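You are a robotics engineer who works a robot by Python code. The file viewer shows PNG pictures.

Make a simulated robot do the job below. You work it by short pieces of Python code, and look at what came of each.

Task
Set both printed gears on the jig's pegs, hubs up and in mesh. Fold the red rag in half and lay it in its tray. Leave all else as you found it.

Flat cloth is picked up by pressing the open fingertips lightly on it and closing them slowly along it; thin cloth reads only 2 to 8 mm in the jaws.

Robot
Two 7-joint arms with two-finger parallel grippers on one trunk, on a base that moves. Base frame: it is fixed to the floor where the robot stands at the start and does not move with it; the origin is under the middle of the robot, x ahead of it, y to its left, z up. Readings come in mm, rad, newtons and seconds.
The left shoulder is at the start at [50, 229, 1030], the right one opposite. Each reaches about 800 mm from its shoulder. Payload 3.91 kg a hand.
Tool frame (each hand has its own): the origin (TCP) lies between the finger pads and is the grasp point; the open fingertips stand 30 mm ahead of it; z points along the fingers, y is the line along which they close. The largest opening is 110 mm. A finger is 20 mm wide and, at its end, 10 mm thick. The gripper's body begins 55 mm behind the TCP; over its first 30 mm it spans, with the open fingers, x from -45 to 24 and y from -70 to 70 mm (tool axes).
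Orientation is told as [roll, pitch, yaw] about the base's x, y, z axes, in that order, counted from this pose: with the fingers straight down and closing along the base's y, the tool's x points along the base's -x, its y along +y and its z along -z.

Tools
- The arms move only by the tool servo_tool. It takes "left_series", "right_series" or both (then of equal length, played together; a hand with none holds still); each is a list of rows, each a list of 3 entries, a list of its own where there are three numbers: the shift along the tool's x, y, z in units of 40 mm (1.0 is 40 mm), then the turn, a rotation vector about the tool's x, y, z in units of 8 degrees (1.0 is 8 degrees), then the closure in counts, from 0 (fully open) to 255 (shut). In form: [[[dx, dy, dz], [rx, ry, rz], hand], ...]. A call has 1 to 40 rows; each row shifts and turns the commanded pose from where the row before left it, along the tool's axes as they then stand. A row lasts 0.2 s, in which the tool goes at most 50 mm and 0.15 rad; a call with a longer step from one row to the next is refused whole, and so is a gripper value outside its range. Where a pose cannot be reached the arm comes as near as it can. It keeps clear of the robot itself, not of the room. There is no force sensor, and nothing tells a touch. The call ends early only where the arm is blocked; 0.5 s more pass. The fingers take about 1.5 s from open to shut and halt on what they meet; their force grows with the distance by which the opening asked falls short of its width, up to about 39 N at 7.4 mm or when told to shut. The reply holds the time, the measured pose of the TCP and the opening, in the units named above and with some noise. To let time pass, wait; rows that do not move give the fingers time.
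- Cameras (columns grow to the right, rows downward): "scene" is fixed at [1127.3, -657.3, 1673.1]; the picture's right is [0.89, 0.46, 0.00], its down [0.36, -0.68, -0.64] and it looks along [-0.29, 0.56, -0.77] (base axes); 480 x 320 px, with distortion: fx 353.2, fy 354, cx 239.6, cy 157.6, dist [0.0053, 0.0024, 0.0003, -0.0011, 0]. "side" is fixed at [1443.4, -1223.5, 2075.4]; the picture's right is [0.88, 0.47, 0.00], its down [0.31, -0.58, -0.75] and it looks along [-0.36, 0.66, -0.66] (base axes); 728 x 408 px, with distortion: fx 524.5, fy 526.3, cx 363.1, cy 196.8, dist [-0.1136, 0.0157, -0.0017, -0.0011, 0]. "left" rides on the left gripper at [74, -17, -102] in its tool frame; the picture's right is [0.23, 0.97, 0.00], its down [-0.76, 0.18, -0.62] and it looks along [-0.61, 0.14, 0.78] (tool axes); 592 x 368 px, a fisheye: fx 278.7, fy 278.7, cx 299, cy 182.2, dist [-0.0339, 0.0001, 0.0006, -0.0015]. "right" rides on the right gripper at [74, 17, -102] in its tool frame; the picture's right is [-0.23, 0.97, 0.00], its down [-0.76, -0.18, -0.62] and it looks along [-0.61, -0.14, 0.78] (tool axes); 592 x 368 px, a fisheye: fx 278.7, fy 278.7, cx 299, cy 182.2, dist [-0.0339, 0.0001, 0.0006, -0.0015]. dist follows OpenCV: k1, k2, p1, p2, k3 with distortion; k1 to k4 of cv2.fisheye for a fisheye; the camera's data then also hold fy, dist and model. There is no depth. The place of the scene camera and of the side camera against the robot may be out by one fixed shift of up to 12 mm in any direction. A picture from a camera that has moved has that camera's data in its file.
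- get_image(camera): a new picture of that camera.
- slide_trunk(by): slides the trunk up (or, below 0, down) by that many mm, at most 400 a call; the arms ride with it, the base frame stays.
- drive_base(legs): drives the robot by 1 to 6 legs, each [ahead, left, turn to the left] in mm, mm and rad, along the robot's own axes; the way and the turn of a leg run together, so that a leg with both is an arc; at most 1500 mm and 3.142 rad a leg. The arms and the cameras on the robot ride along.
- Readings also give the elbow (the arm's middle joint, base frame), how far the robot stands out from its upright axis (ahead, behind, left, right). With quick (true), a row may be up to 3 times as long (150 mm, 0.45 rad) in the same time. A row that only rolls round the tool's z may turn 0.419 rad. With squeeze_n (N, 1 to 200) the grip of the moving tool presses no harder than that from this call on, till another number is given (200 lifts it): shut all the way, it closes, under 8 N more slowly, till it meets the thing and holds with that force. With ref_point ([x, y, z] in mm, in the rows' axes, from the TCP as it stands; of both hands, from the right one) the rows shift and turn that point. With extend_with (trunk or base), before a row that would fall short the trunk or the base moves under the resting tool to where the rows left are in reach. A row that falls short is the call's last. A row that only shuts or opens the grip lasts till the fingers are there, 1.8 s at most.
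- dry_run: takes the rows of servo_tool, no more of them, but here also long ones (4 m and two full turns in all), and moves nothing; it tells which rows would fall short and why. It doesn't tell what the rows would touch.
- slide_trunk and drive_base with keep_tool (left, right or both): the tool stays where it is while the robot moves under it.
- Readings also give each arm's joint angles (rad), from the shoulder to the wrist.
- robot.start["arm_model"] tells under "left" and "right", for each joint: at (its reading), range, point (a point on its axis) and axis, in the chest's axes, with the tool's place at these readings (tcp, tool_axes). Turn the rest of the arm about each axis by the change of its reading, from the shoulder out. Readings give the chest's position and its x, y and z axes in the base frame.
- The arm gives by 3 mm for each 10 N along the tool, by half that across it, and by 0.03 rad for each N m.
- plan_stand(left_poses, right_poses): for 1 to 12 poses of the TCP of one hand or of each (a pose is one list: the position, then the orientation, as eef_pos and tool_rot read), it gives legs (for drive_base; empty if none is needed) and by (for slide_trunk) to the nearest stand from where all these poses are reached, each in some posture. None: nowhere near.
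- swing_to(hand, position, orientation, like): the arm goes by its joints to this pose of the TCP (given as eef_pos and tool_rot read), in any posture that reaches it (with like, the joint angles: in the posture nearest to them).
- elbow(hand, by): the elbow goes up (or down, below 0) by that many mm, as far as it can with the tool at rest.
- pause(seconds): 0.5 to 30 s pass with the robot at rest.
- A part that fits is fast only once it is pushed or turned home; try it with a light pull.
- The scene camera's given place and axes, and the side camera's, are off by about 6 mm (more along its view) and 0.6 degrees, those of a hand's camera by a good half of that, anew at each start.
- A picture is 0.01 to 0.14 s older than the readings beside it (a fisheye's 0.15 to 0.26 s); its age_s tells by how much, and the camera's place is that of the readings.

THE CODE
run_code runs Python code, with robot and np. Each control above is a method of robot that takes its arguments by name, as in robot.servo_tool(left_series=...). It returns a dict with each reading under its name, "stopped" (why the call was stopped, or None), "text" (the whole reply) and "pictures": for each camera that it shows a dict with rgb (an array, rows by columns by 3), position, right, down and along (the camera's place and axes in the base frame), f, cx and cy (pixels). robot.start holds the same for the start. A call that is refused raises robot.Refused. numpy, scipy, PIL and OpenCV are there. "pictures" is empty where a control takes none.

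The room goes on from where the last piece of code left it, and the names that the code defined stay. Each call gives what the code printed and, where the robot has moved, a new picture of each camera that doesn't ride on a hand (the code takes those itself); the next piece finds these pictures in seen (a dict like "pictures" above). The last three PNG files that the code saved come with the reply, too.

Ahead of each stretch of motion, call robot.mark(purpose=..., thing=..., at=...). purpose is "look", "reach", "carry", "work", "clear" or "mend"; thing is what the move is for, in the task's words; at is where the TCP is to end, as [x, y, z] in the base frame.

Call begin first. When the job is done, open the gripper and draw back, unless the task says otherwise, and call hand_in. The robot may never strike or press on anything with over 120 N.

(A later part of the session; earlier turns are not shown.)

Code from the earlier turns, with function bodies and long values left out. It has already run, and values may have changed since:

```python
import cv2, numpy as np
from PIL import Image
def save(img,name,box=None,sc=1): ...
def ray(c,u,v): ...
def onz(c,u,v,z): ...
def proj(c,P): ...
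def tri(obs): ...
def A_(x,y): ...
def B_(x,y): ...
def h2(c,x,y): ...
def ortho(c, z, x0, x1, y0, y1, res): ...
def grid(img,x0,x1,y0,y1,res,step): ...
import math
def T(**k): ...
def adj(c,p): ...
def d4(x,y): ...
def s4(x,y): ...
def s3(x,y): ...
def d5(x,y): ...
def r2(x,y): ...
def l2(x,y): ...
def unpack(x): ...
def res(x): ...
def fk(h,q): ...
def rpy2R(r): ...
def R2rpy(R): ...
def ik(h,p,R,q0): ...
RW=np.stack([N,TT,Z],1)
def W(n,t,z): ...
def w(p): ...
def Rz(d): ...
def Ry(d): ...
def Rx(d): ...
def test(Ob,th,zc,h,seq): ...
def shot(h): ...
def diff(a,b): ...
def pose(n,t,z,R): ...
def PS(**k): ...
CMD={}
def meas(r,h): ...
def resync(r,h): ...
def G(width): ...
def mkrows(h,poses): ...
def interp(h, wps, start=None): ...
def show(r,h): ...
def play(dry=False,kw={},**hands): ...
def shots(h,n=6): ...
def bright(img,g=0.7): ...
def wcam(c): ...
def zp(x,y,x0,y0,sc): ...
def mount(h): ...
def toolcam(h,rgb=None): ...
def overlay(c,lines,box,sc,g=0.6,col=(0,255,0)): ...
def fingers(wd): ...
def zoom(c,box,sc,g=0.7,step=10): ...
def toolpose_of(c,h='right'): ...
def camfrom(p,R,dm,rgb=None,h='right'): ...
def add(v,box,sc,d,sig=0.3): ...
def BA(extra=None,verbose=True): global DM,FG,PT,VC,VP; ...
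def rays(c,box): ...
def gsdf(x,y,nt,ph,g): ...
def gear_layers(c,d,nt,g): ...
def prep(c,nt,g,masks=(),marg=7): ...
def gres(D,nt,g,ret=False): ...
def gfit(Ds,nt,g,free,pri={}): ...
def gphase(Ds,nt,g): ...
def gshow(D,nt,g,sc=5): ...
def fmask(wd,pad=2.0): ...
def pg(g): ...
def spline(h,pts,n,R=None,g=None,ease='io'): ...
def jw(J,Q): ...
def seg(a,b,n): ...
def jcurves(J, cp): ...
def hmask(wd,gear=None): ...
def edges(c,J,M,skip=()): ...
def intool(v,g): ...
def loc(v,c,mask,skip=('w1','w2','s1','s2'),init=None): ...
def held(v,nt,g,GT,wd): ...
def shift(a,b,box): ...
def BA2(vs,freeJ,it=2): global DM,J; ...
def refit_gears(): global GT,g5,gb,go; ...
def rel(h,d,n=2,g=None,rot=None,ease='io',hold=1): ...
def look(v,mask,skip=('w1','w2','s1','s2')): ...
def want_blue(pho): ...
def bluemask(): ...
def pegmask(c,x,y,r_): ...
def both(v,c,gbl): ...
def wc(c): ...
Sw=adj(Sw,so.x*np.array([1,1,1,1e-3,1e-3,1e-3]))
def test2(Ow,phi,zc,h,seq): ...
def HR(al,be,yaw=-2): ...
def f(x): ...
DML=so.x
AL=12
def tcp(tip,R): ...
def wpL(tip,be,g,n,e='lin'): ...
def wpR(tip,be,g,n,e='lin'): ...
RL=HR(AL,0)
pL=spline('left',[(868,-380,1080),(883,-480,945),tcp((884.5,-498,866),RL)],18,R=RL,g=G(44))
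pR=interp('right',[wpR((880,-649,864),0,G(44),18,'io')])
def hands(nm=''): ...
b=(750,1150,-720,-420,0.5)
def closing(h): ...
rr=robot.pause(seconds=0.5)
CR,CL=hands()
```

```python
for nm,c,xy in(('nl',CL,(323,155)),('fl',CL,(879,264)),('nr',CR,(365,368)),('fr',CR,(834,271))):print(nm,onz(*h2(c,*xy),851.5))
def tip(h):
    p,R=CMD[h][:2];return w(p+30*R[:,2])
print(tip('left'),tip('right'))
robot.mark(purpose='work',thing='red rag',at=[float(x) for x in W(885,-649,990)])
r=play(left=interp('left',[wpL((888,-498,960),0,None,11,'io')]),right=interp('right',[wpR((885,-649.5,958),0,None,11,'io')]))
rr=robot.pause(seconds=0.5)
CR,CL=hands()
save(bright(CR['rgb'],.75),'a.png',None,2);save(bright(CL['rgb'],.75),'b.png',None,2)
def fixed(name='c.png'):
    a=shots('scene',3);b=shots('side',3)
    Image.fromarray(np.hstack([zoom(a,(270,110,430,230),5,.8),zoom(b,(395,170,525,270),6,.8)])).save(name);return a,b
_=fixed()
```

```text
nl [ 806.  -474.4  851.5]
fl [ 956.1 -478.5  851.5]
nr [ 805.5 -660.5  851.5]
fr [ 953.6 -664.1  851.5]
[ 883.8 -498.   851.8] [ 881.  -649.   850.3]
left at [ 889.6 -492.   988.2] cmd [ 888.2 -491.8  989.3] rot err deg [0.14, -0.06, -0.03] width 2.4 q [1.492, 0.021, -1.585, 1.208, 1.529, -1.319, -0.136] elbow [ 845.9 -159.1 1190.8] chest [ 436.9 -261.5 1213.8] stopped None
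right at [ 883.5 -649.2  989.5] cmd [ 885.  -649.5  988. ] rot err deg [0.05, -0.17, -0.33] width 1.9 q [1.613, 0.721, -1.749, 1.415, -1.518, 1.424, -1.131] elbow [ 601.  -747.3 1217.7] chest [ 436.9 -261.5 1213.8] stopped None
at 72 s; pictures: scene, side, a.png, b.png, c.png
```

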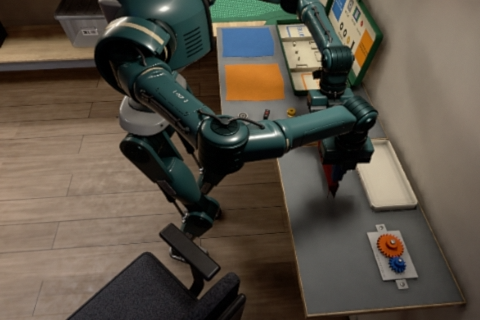

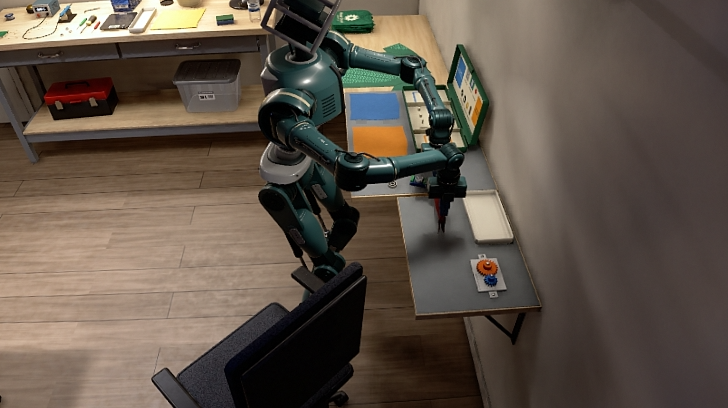

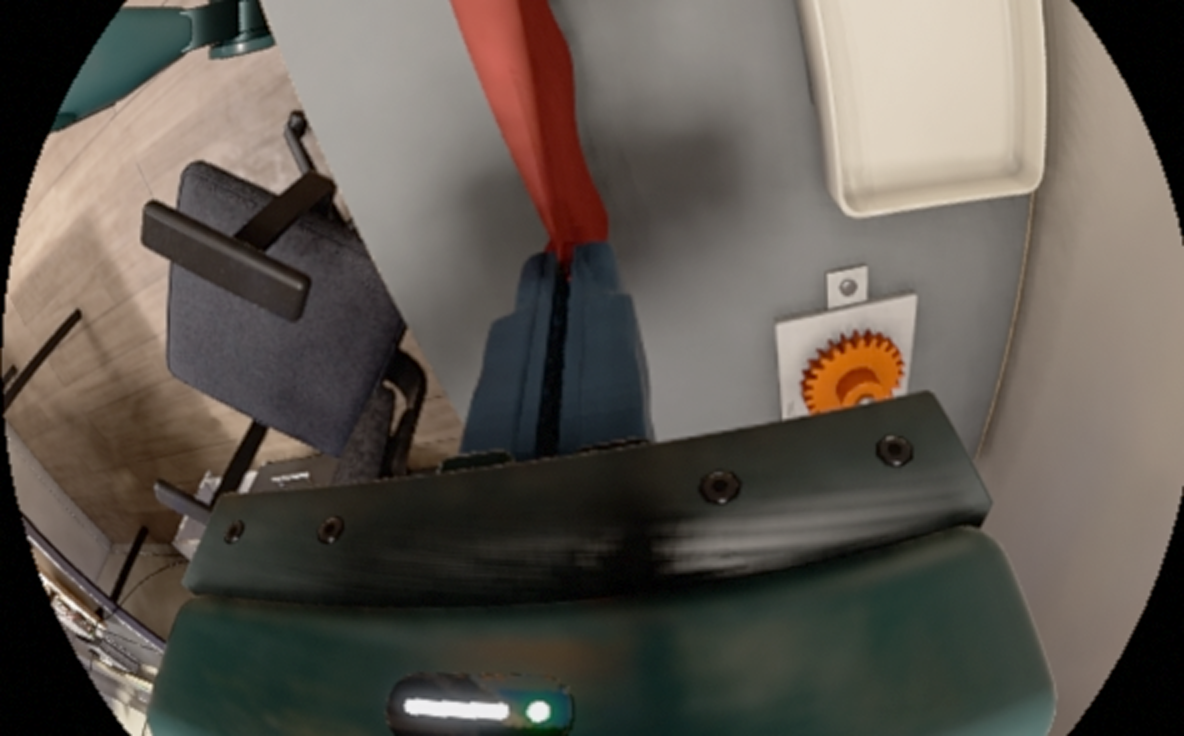

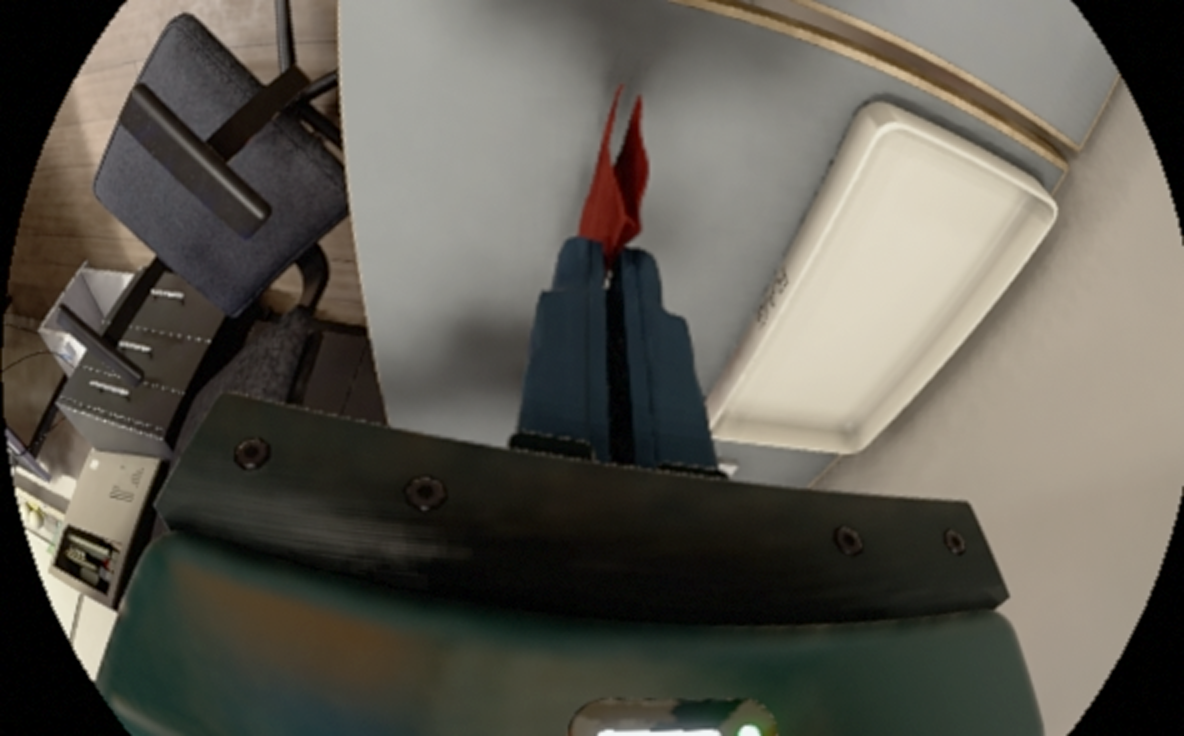

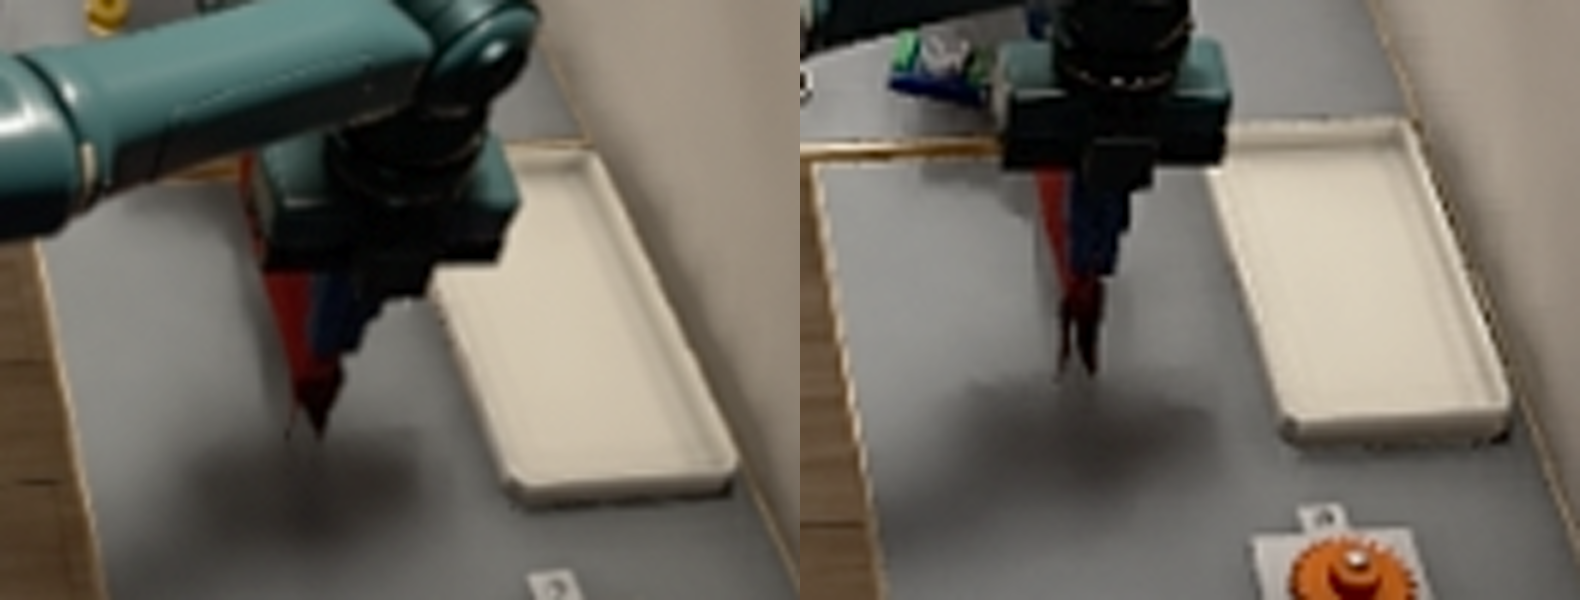

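```python
def pair(keys,n,ease='io',g=None):
    # keys: (tip n, tip z, lean, t shift); smooth path for both hands
    from scipy.interpolate import PchipInterpolator
    K=np.array([STATE]+list(keys),float);d=np.r_[0,np.cumsum(np.linalg.norm(np.diff(K[:,:3],axis=0),axis=1))];cs=PchipInterpolator(d,K)
    L=[];R_=[];g0=CMD['right'][2]
    for i in range(1,n+1):
        u=i/n;u=(1-math.cos(math.pi*u))/2 if ease=='io' else u
        a,z,be,k=cs(u*d[-1]);gg=g0 if g is None else g0+(g-g0)*u
        for out,al,tp in((L,AL,(a+1.5-2.5*k,-498-7*k,z+1.5)),(R_,0,(a-1.5+2.5*k,-649.5-7*k,z-.5))):
            R=HR(al,be,-2*(1-k));out.append((W(*tcp(tp,R)),RW@R,gg))
    STATE[:]=list(K[-1]);return dict(left=L,right=R_)
STATE=[886.5,958.5,0,0]
robot.mark(purpose='carry',thing='red rag',at=[float(x) for x in W(1015,-656,895)])
r=play(**pair([(960,966,22,.4),(1040,964,42,.9),(1078,954,45,1),(1086,938,45,1)],18))
rr=robot.pause(seconds=0.7);show(rr,'left');show(rr,'right')
CR,CL=hands()
save(bright(CR['rgb'],.75),'a.png',None,2);save(bright(CL['rgb'],.75),'b.png',None,2)
_=fixed()
```

```text
left at [1063.5 -498.5  960.3] cmd [1064.3 -498.8  960.2] rot err deg [-0.34, 0.19, -0.34] width 2.2 q [1.482, -0.098, -1.89, 0.887, 0.873, -0.934, 0.003] elbow [ 828.1 -191.  1176.1] chest [ 435.2 -262.7 1209.5] stopped None
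right at [1065.4 -657.   958.4] cmd [1065.8 -656.5  958.7] rot err deg [-0.11, -0.09, -0.1] width 1.9 q [1.4, 0.529, -1.667, 1.047, -1.922, 0.59, -1.136] elbow [ 642.3 -709.2 1162.4] chest [ 435.2 -262.7 1209.5] stopped None
left at [1063.4 -498.5  960.4] cmd [1064.3 -498.8  960.2] rot err deg [-0.34, 0.19, -0.34] width 2.2 q [1.482, -0.098, -1.89, 0.887, 0.873, -0.934, 0.003] elbow [ 828.1 -191.  1176.1] chest [ 435.2 -262.7 1209.5] stopped None
right at [1065.5 -656.9  958.7] cmd [1065.8 -656.5  958.7] rot err deg [-0.11, -0.09, -0.1] width 1.9 q [1.401, 0.529, -1.667, 1.049, -1.922, 0.59, -1.136] elbow [ 642.3 -709.2 1162.4] chest [ 435.2 -262.7 1209.5] stopped None
at 77 s; pictures: scene, side, a.png, b.png, c.png
```

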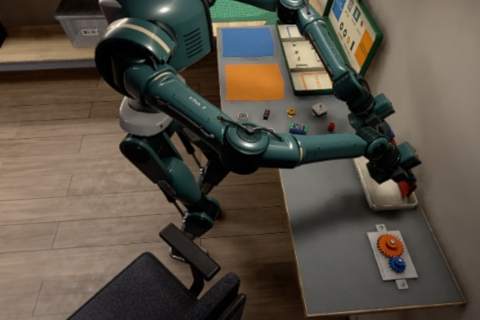

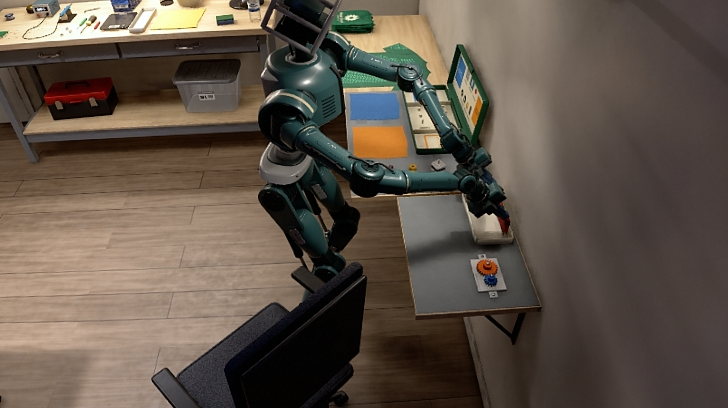

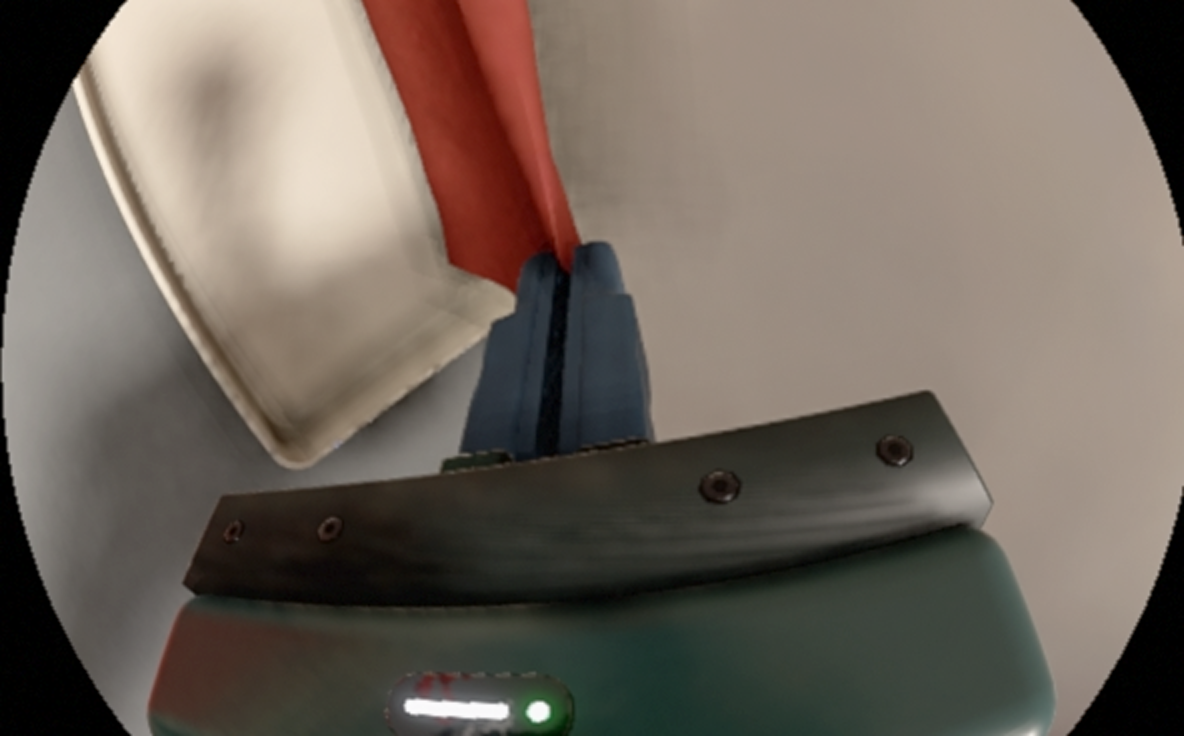

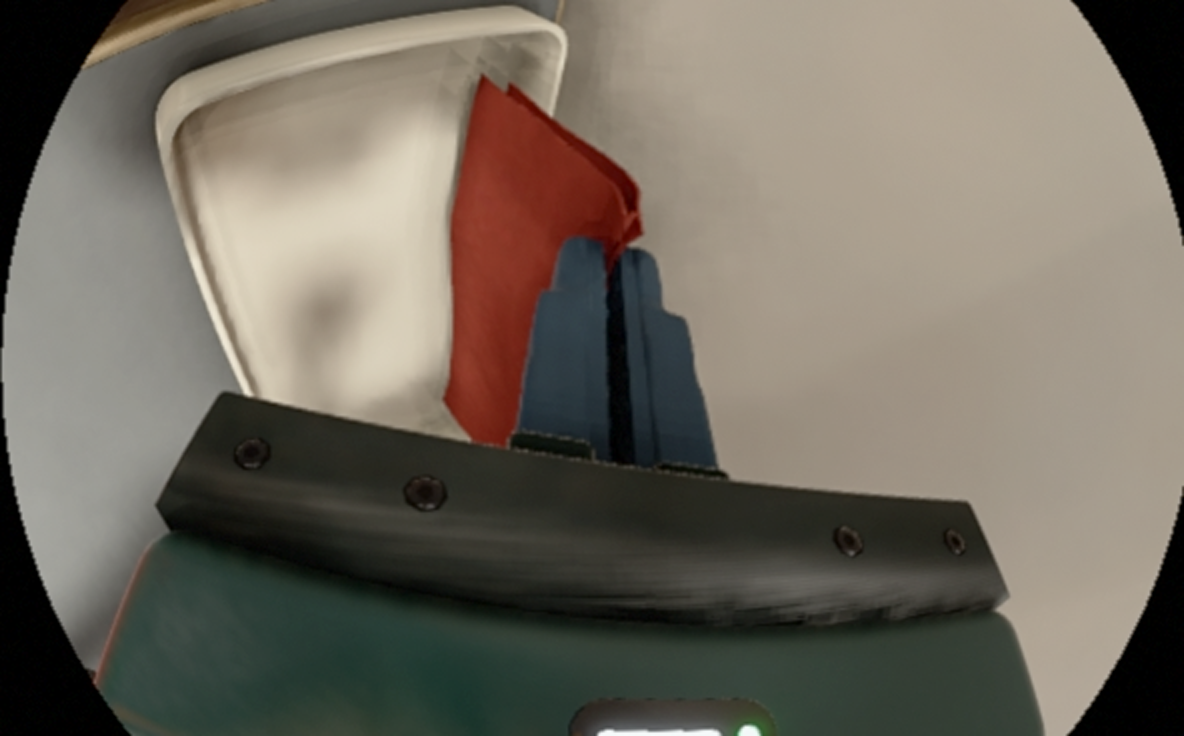

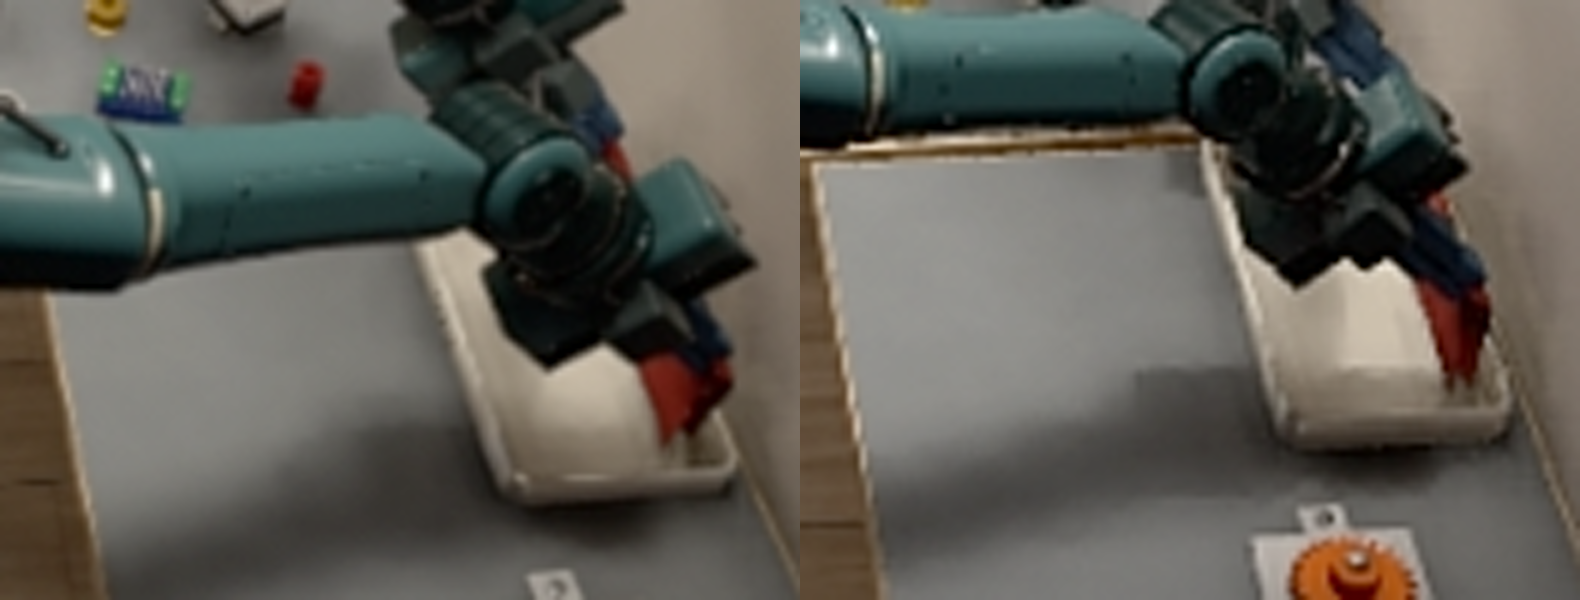

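```python
print(tri([h2(CR,448,263),h2(CL,443,400)]))
def ont(c,u,v,t):
    o,d=ray(c,u,v);return o+d*(t-o[1])/d[1]
for t in(-480,-484):print(ont(*h2(CL,483,74),t),ont(*h2(CL,508,84),t))
print('right corner',ont(*h2(CR,448,263),-668))
for t in (-560,-590):print('mid',ont(*h2(CL,450,240),t),ont(*h2(CL,452,300),t))
Sn=dict(Sw)
for xy in((665,447),(692,438)):print('scene',ont(Sn,*zp(*xy,270,110,5),-669))
```

```text
(array([1085.9, -666.7,  859.2]), [0.4, 0.4])
[1091.5 -480.   867. ] [1094.2 -480.   877.1]
[1097.  -484.   859.2] [1099.9 -484.   869.8]
right corner [1086.7 -668.   856.2]
mid [1092.4 -560.   854. ] [1075.  -560.   883.9]
mid [1111.7 -590.   823.9] [1090.9 -590.   859.8]
scene [1084.7 -669.   862.8]
scene [1097.  -669.   870.2]
at 77 s; pictures: none, as the robot has not moved
```

```python
a=pair([(1095,934,45,1)],3);b=pair([(1089,929,45,1),(1079,922,45,1),(1066,910,45,1)],8)
r=play(left=a['left']+b['left'],right=a['right']+b['right'])
rr=robot.pause(seconds=0.5)
CR,CL=hands()
save(bright(CR['rgb'],.75),'a.png',None,2);save(bright(CL['rgb'],.75),'b.png',None,2)
_=fixed()
```

```text
left at [1044.  -499.6  932.4] cmd [1044.3 -498.8  932.2] rot err deg [-0.17, 0.17, -0.17] width 2.2 q [1.447, -0.105, -1.941, 0.929, 0.815, -0.932, 0.106] elbow [ 823.6 -191.2 1168.2] chest [ 436.8 -261.6 1212.4] stopped None
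right at [1045.3 -654.7  930.5] cmd [1045.8 -656.5  930.7] rot err deg [-0.11, -0.09, -0.1] width 1.9 q [1.353, 0.576, -1.686, 1.127, -2.03, 0.55, -1.031] elbow [ 627.7 -715.8 1150.9] chest [ 436.8 -261.6 1212.4] stopped None
at 80 s; pictures: scene, side, a.png, b.png, c.png
```

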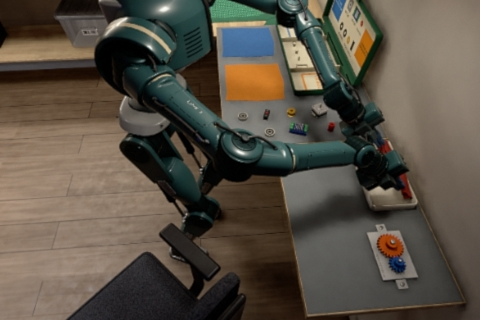

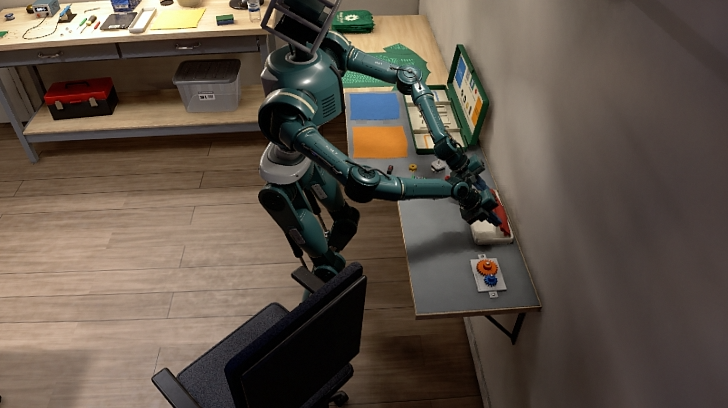

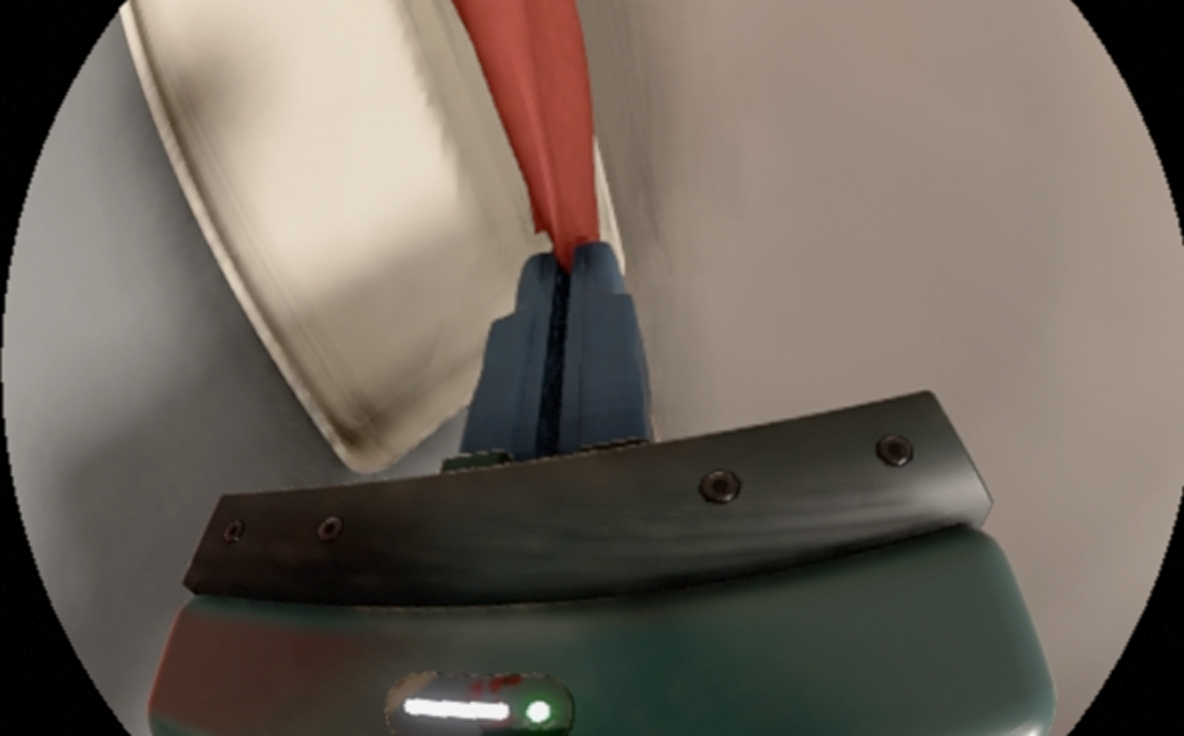

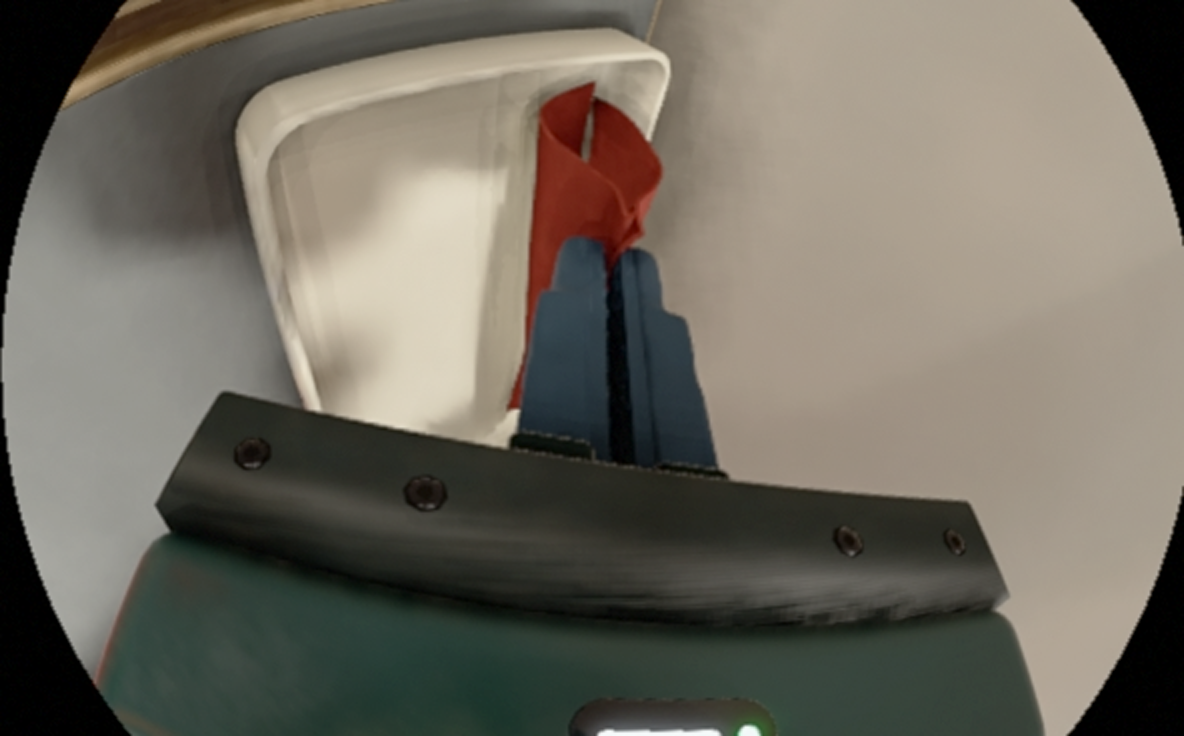

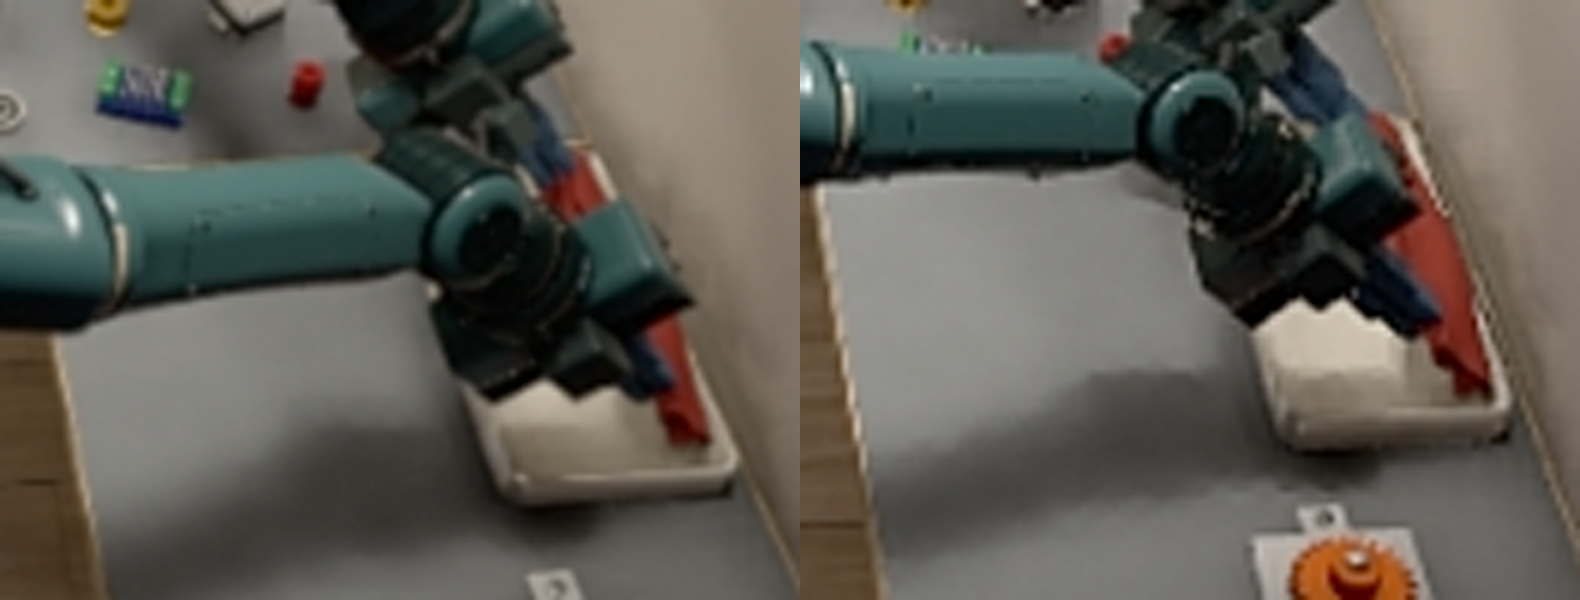

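```python
print(onz(*h2(CL,594,82),854),onz(*h2(CL,596,98),856),ont(*h2(CL,596,98),-481),ont(*h2(CL,660,168),-481),ont(*h2(CL,540,115),-481))
r=play(**pair([(1057,906,45,1),(1048,901,45,1)],5))
rr=robot.pause(seconds=0.5)
CR,CL=hands()
save(bright(CR['rgb'],.75),'a.png',None,2);save(zoom(CL,(110,0,400,230),4,.7),'b.png')
_=fixed()
```

```text
[1106.4 -481.7  854. ] [1107.1 -487.2  856. ] [1096.6 -481.   865.7] [1084.4 -481.   904.6] [1072.  -481.   869.2]
left at [1026.6 -501.   923.7] cmd [1026.3 -498.8  923.2] rot err deg [-0.17, 0.17, -0.28] width 2.2 q [1.44, -0.094, -1.95, 1.002, 0.771, -0.97, 0.173] elbow [ 826.8 -187.6 1167.9] chest [ 436.8 -261.6 1212.4] stopped None
right at [1027.8 -656.1  921. ] cmd [1027.8 -656.5  921.7] rot err deg [-0.11, -0.09, -0.1] width 1.9 q [1.332, 0.628, -1.688, 1.21, -2.112, 0.546, -0.955] elbow [ 615.5 -726.7 1151.4] chest [ 436.8 -261.6 1212.4] stopped None
at 82 s; pictures: scene, side, a.png, b.png, c.png
```

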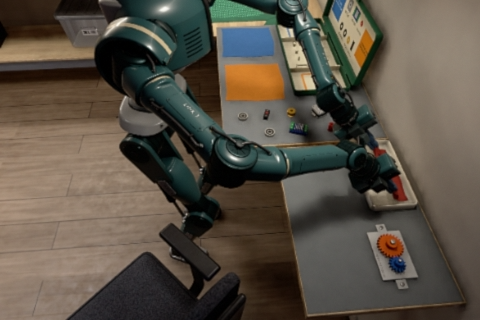

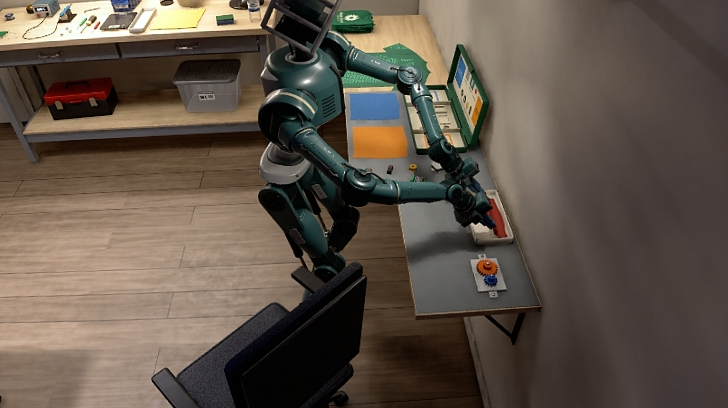

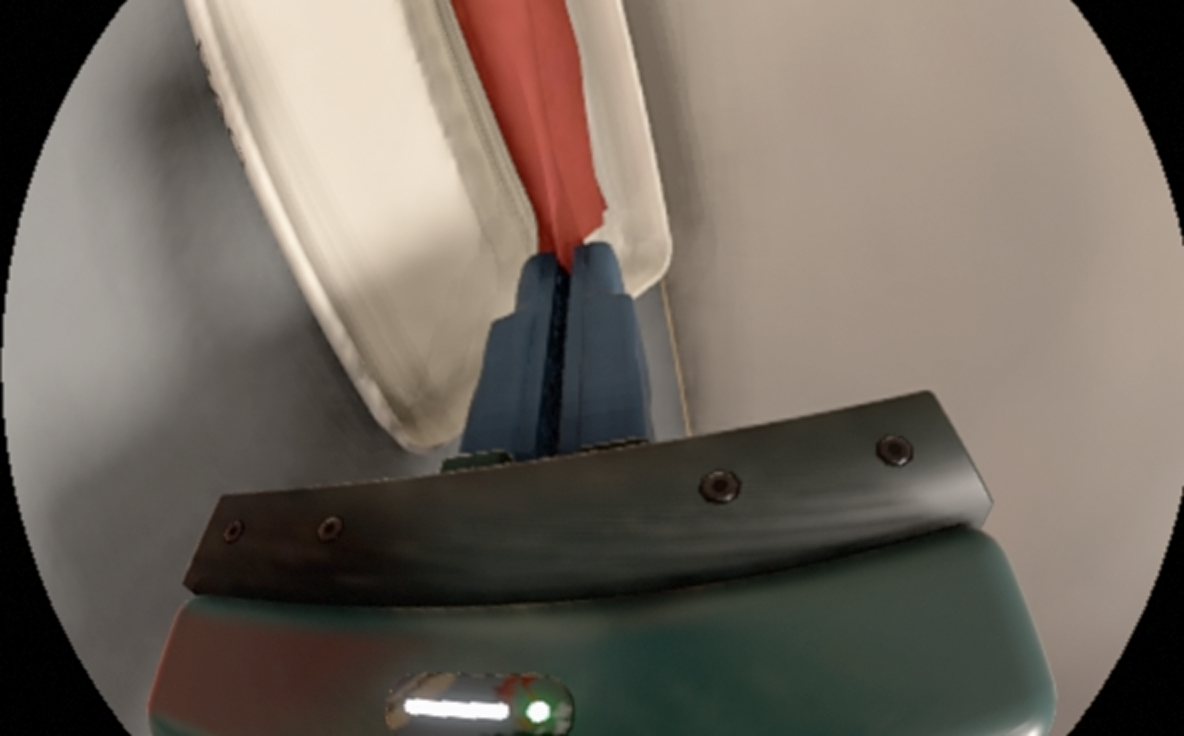

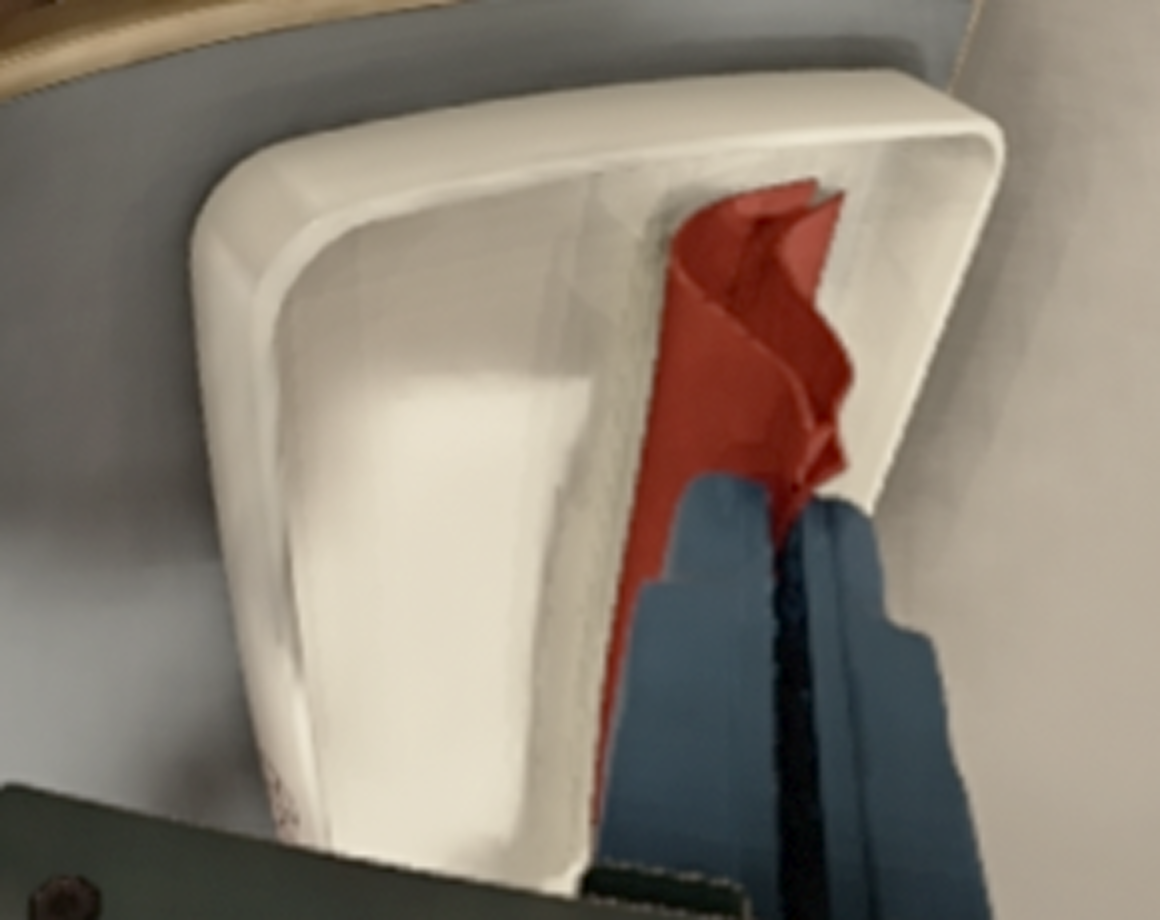

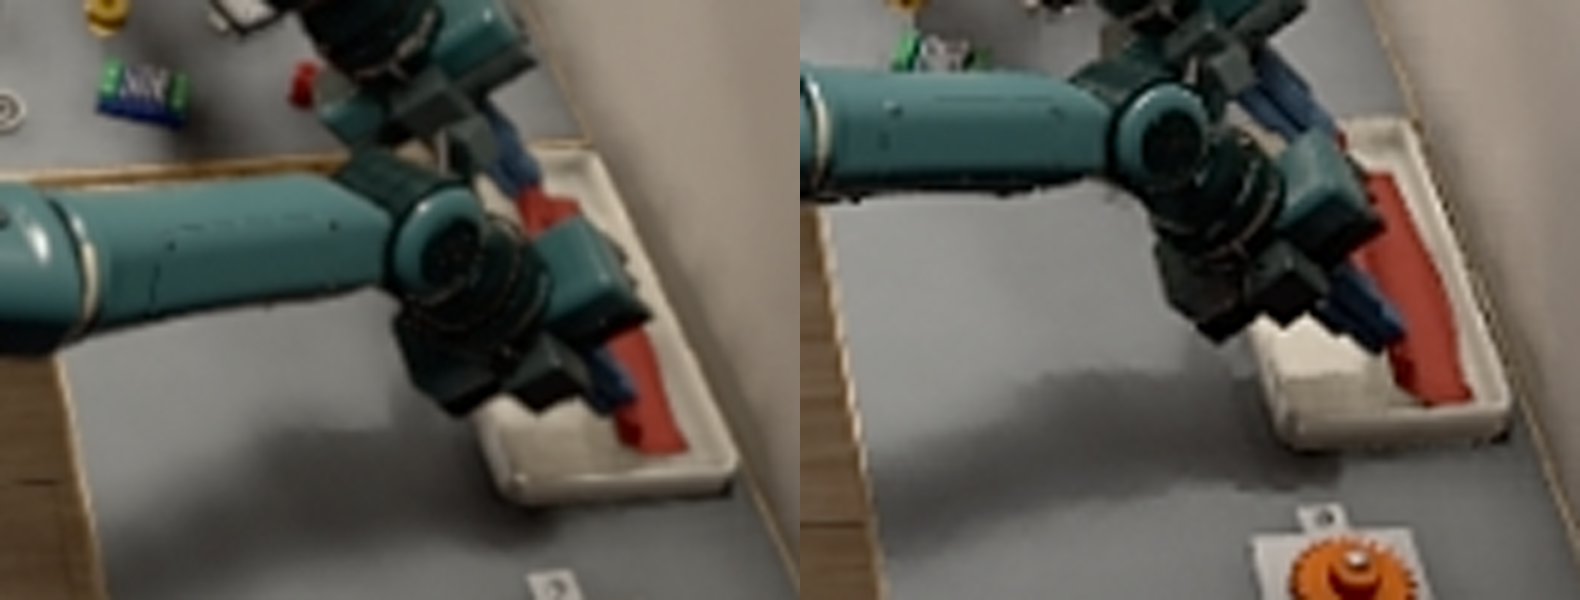

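```python
print('L low',onz(CL,*zp(815,180,110,0,4),854),'L up',onz(CL,*zp(843,192,110,0,4),857),'R',onz(*h2(CR,607,208),855),onz(*h2(CR,604,225),854))
r=play(**pair([(1043,888,45,1),(1037,872,45,1)],7))
rr=robot.pause(seconds=0.5);show(rr,'left');show(rr,'right')
CR,CL=hands()
save(bright(CR['rgb'],.75),'a.png',None,2);save(zoom(CL,(130,0,420,230),4,.7),'b.png')
_=fixed()
```

```text
L low [1097.1 -482.9  854. ] L up [1101.6 -484.3  857. ] R [1105.8 -666.5  855. ] [1103.1 -672.8  854. ]
left at [1015.1 -499.2  895.7] cmd [1015.3 -498.8  894.2] rot err deg [-0.3, 0.13, -0.21] width 2.2 q [1.379, -0.106, -1.972, 0.991, 0.705, -0.958, 0.232] elbow [ 823.1 -189.2 1148.4] chest [ 435.6 -261.5 1216. ] stopped None
right at [1015.7 -655.9  892.5] cmd [1016.8 -656.5  892.7] rot err deg [0.0, -0.21, 0.25] width 1.9 q [1.281, 0.634, -1.709, 1.211, -2.192, 0.492, -0.887] elbow [ 610.1 -726.6 1137.4] chest [ 435.6 -261.5 1216. ] stopped None
left at [1015.2 -499.3  895.8] cmd [1015.3 -498.8  894.2] rot err deg [-0.3, 0.13, -0.21] width 2.2 q [1.379, -0.108, -1.972, 0.99, 0.705, -0.958, 0.232] elbow [ 823.1 -189.2 1148.4] chest [ 435.6 -261.5 1216. ] stopped None
right at [1015.5 -655.8  892.5] cmd [1016.8 -656.5  892.7] rot err deg [-0.17, -0.26, 0.07] width 1.9 q [1.279, 0.635, -1.707, 1.213, -2.196, 0.494, -0.883] elbow [ 610.1 -726.6 1137.4] chest [ 435.6 -261.5 1216. ] stopped None
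at 85 s; pictures: scene, side, a.png, b.png, c.png
```

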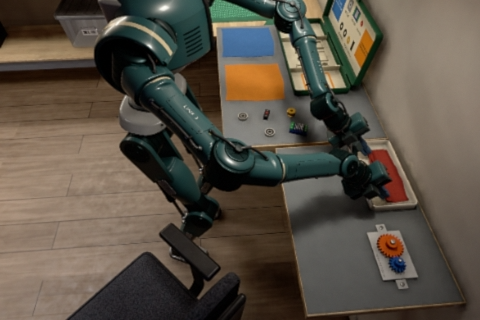

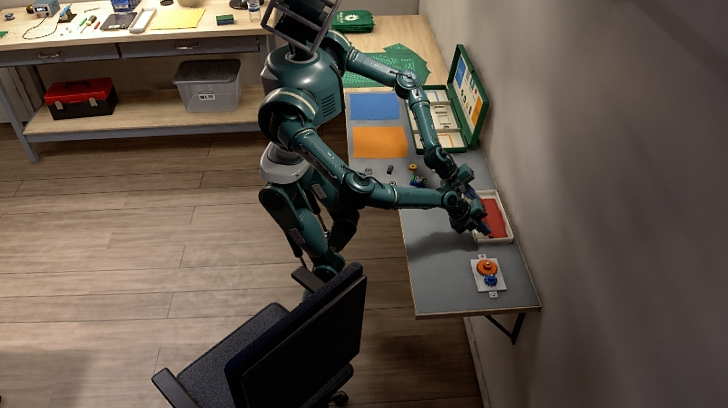

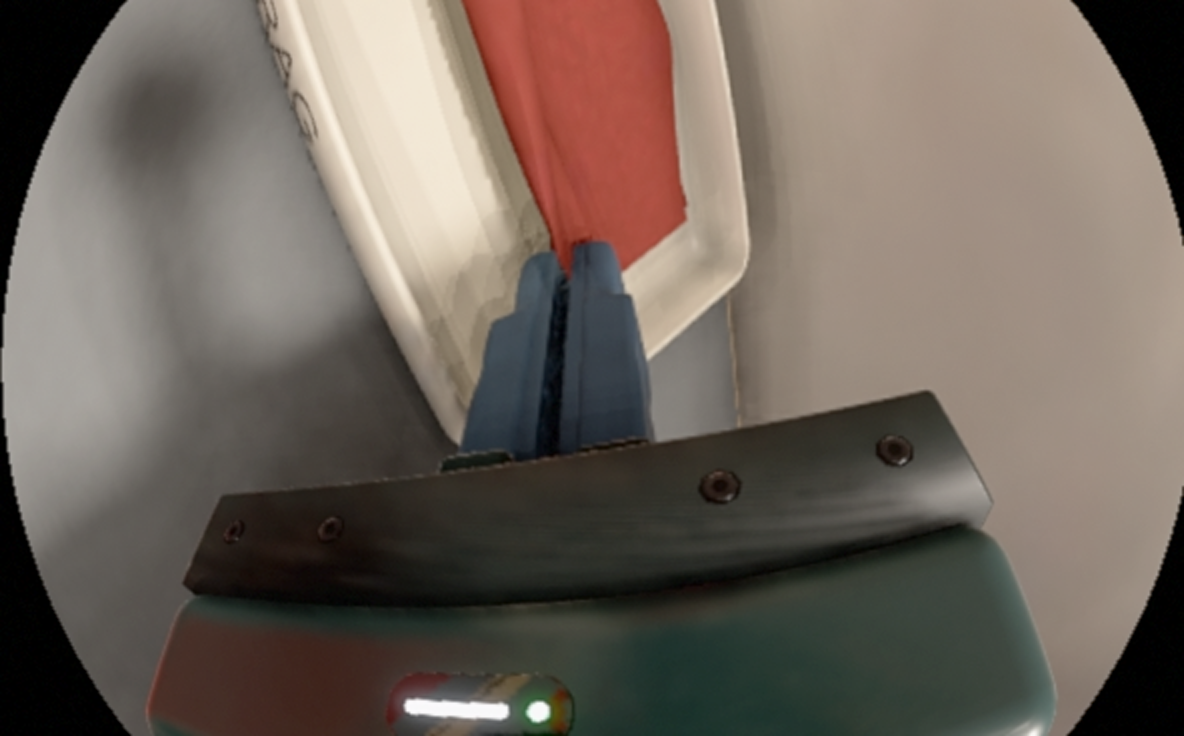

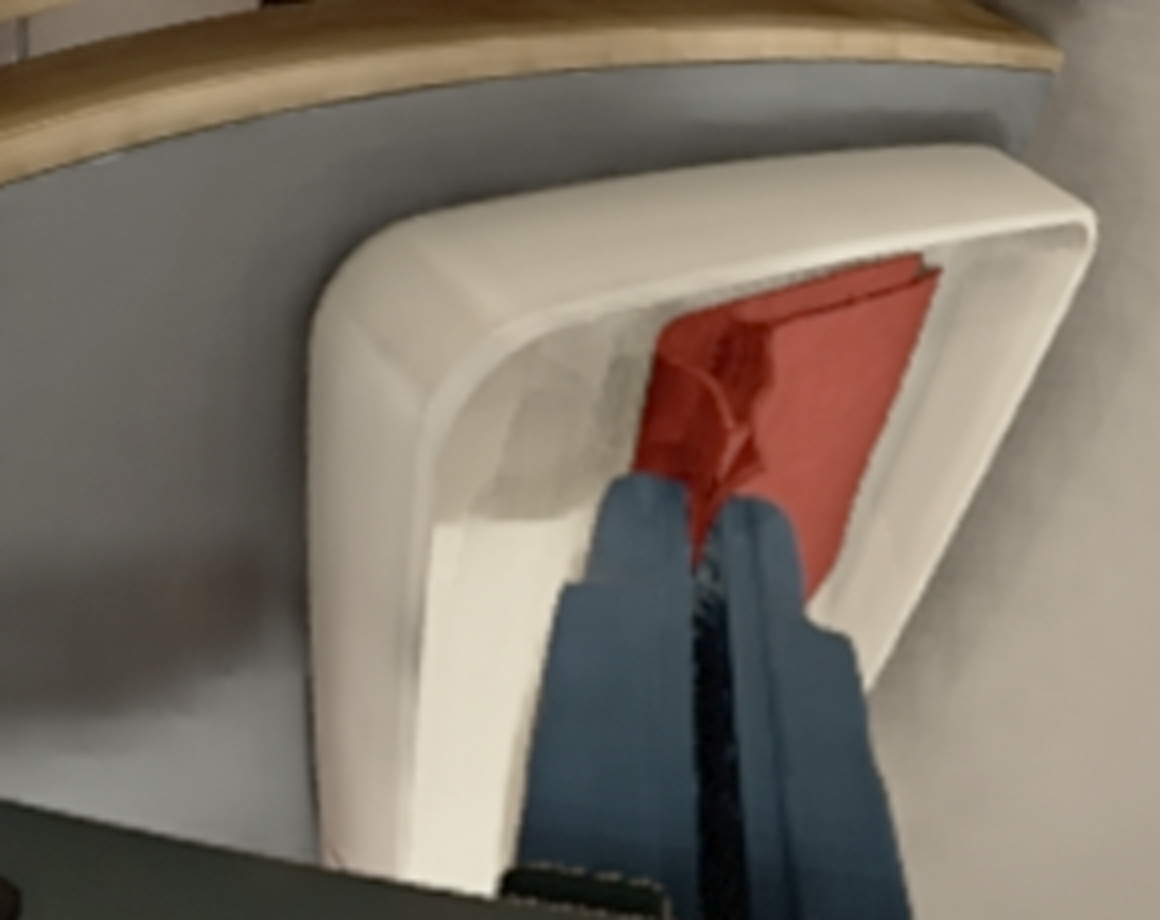

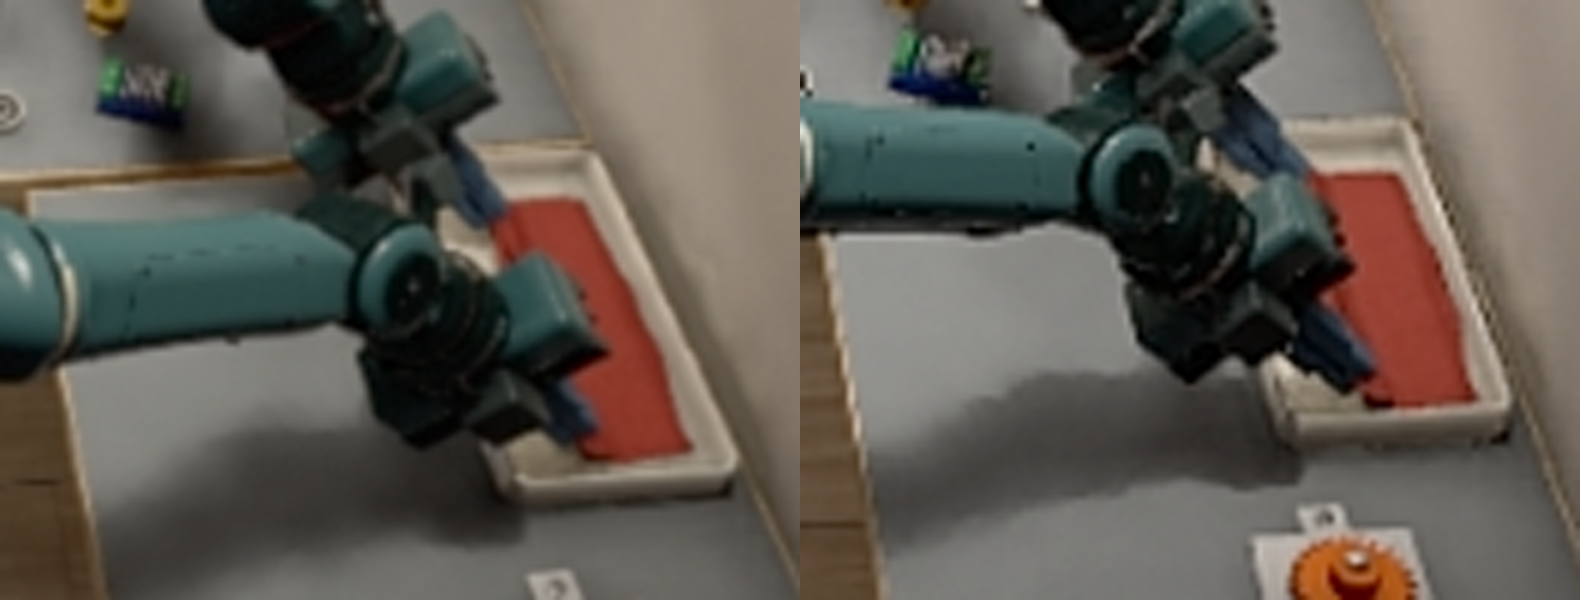

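```python
r=play(**pair([(1031,872,45,1)],2))
robot.mark(purpose='clear',thing='red rag',at=[float(x) for x in W(960,-656,950)])
def hold(n,g):return {h:[(CMD[h][0],CMD[h][1],g)]*n for h in('left','right')}
r=play(**hold(3,G(10)))
a=pair([(1022,880,45,1),(1010,892,45,1),(985,925,42,1)],12,g=G(12))
r=play(**a)
rr=robot.pause(seconds=0.8)
CR,CL=hands()
save(bright(CR['rgb'],.75),'a.png',None,2);save(bright(CL['rgb'],.75),'b.png',None,2)
_=fixed()
```

```text
left at [1007.7 -499.5  894.6] cmd [1009.3 -498.8  894.2] rot err deg [-0.17, 0.17, -0.28] width 2.2 q [1.381, -0.103, -1.972, 1.019, 0.695, -0.977, 0.251] elbow [ 821.5 -192.2 1149. ] chest [ 435.6 -261.5 1216. ] stopped None
right at [1009.7 -655.3  892.5] cmd [1010.8 -656.5  892.7] rot err deg [-0.06, -0.09, -0.1] width 1.9 q [1.274, 0.656, -1.702, 1.25, -2.227, 0.504, -0.857] elbow [ 605.4 -730.1 1135.7] chest [ 435.6 -261.5 1216. ] stopped None
left at [1008.  -499.3  894.6] cmd [1009.3 -498.8  894.2] rot err deg [-0.17, 0.17, -0.28] width 9.4 q [1.381, -0.103, -1.972, 1.019, 0.695, -0.977, 0.25] elbow [ 821.5 -192.2 1149. ] chest [ 435.6 -261.5 1216. ] stopped None
right at [1009.6 -655.5  892.3] cmd [1010.8 -656.5  892.7] rot err deg [-0.06, -0.09, -0.1] width 9.5 q [1.274, 0.656, -1.703, 1.248, -2.224, 0.504, -0.859] elbow [ 605.2 -730.2 1135.2] chest [ 435.6 -261.5 1216. ] stopped None
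left at [ 963.2 -499.1  950.1] cmd [ 964.4 -498.8  948.3] rot err deg [-0.1, 0.07, 0.08] width 11.4 q [1.499, -0.049, -1.909, 1.278, 0.787, -1.15, 0.29] elbow [ 836.  -176.4 1184.9] chest [ 436.5 -263.  1216.1] stopped None
right at [ 966.4 -656.8  945.5] cmd [ 965.9 -656.5  946.8] rot err deg [0.06, -0.34, -0.16] width 11.5 q [1.365, 0.827, -1.679, 1.536, -2.189, 0.677, -0.84] elbow [ 571.  -763.  1167.1] chest [ 436.5 -263.  1216.1] stopped None
at 91 s; pictures: scene, side, a.png, b.png, c.png
```

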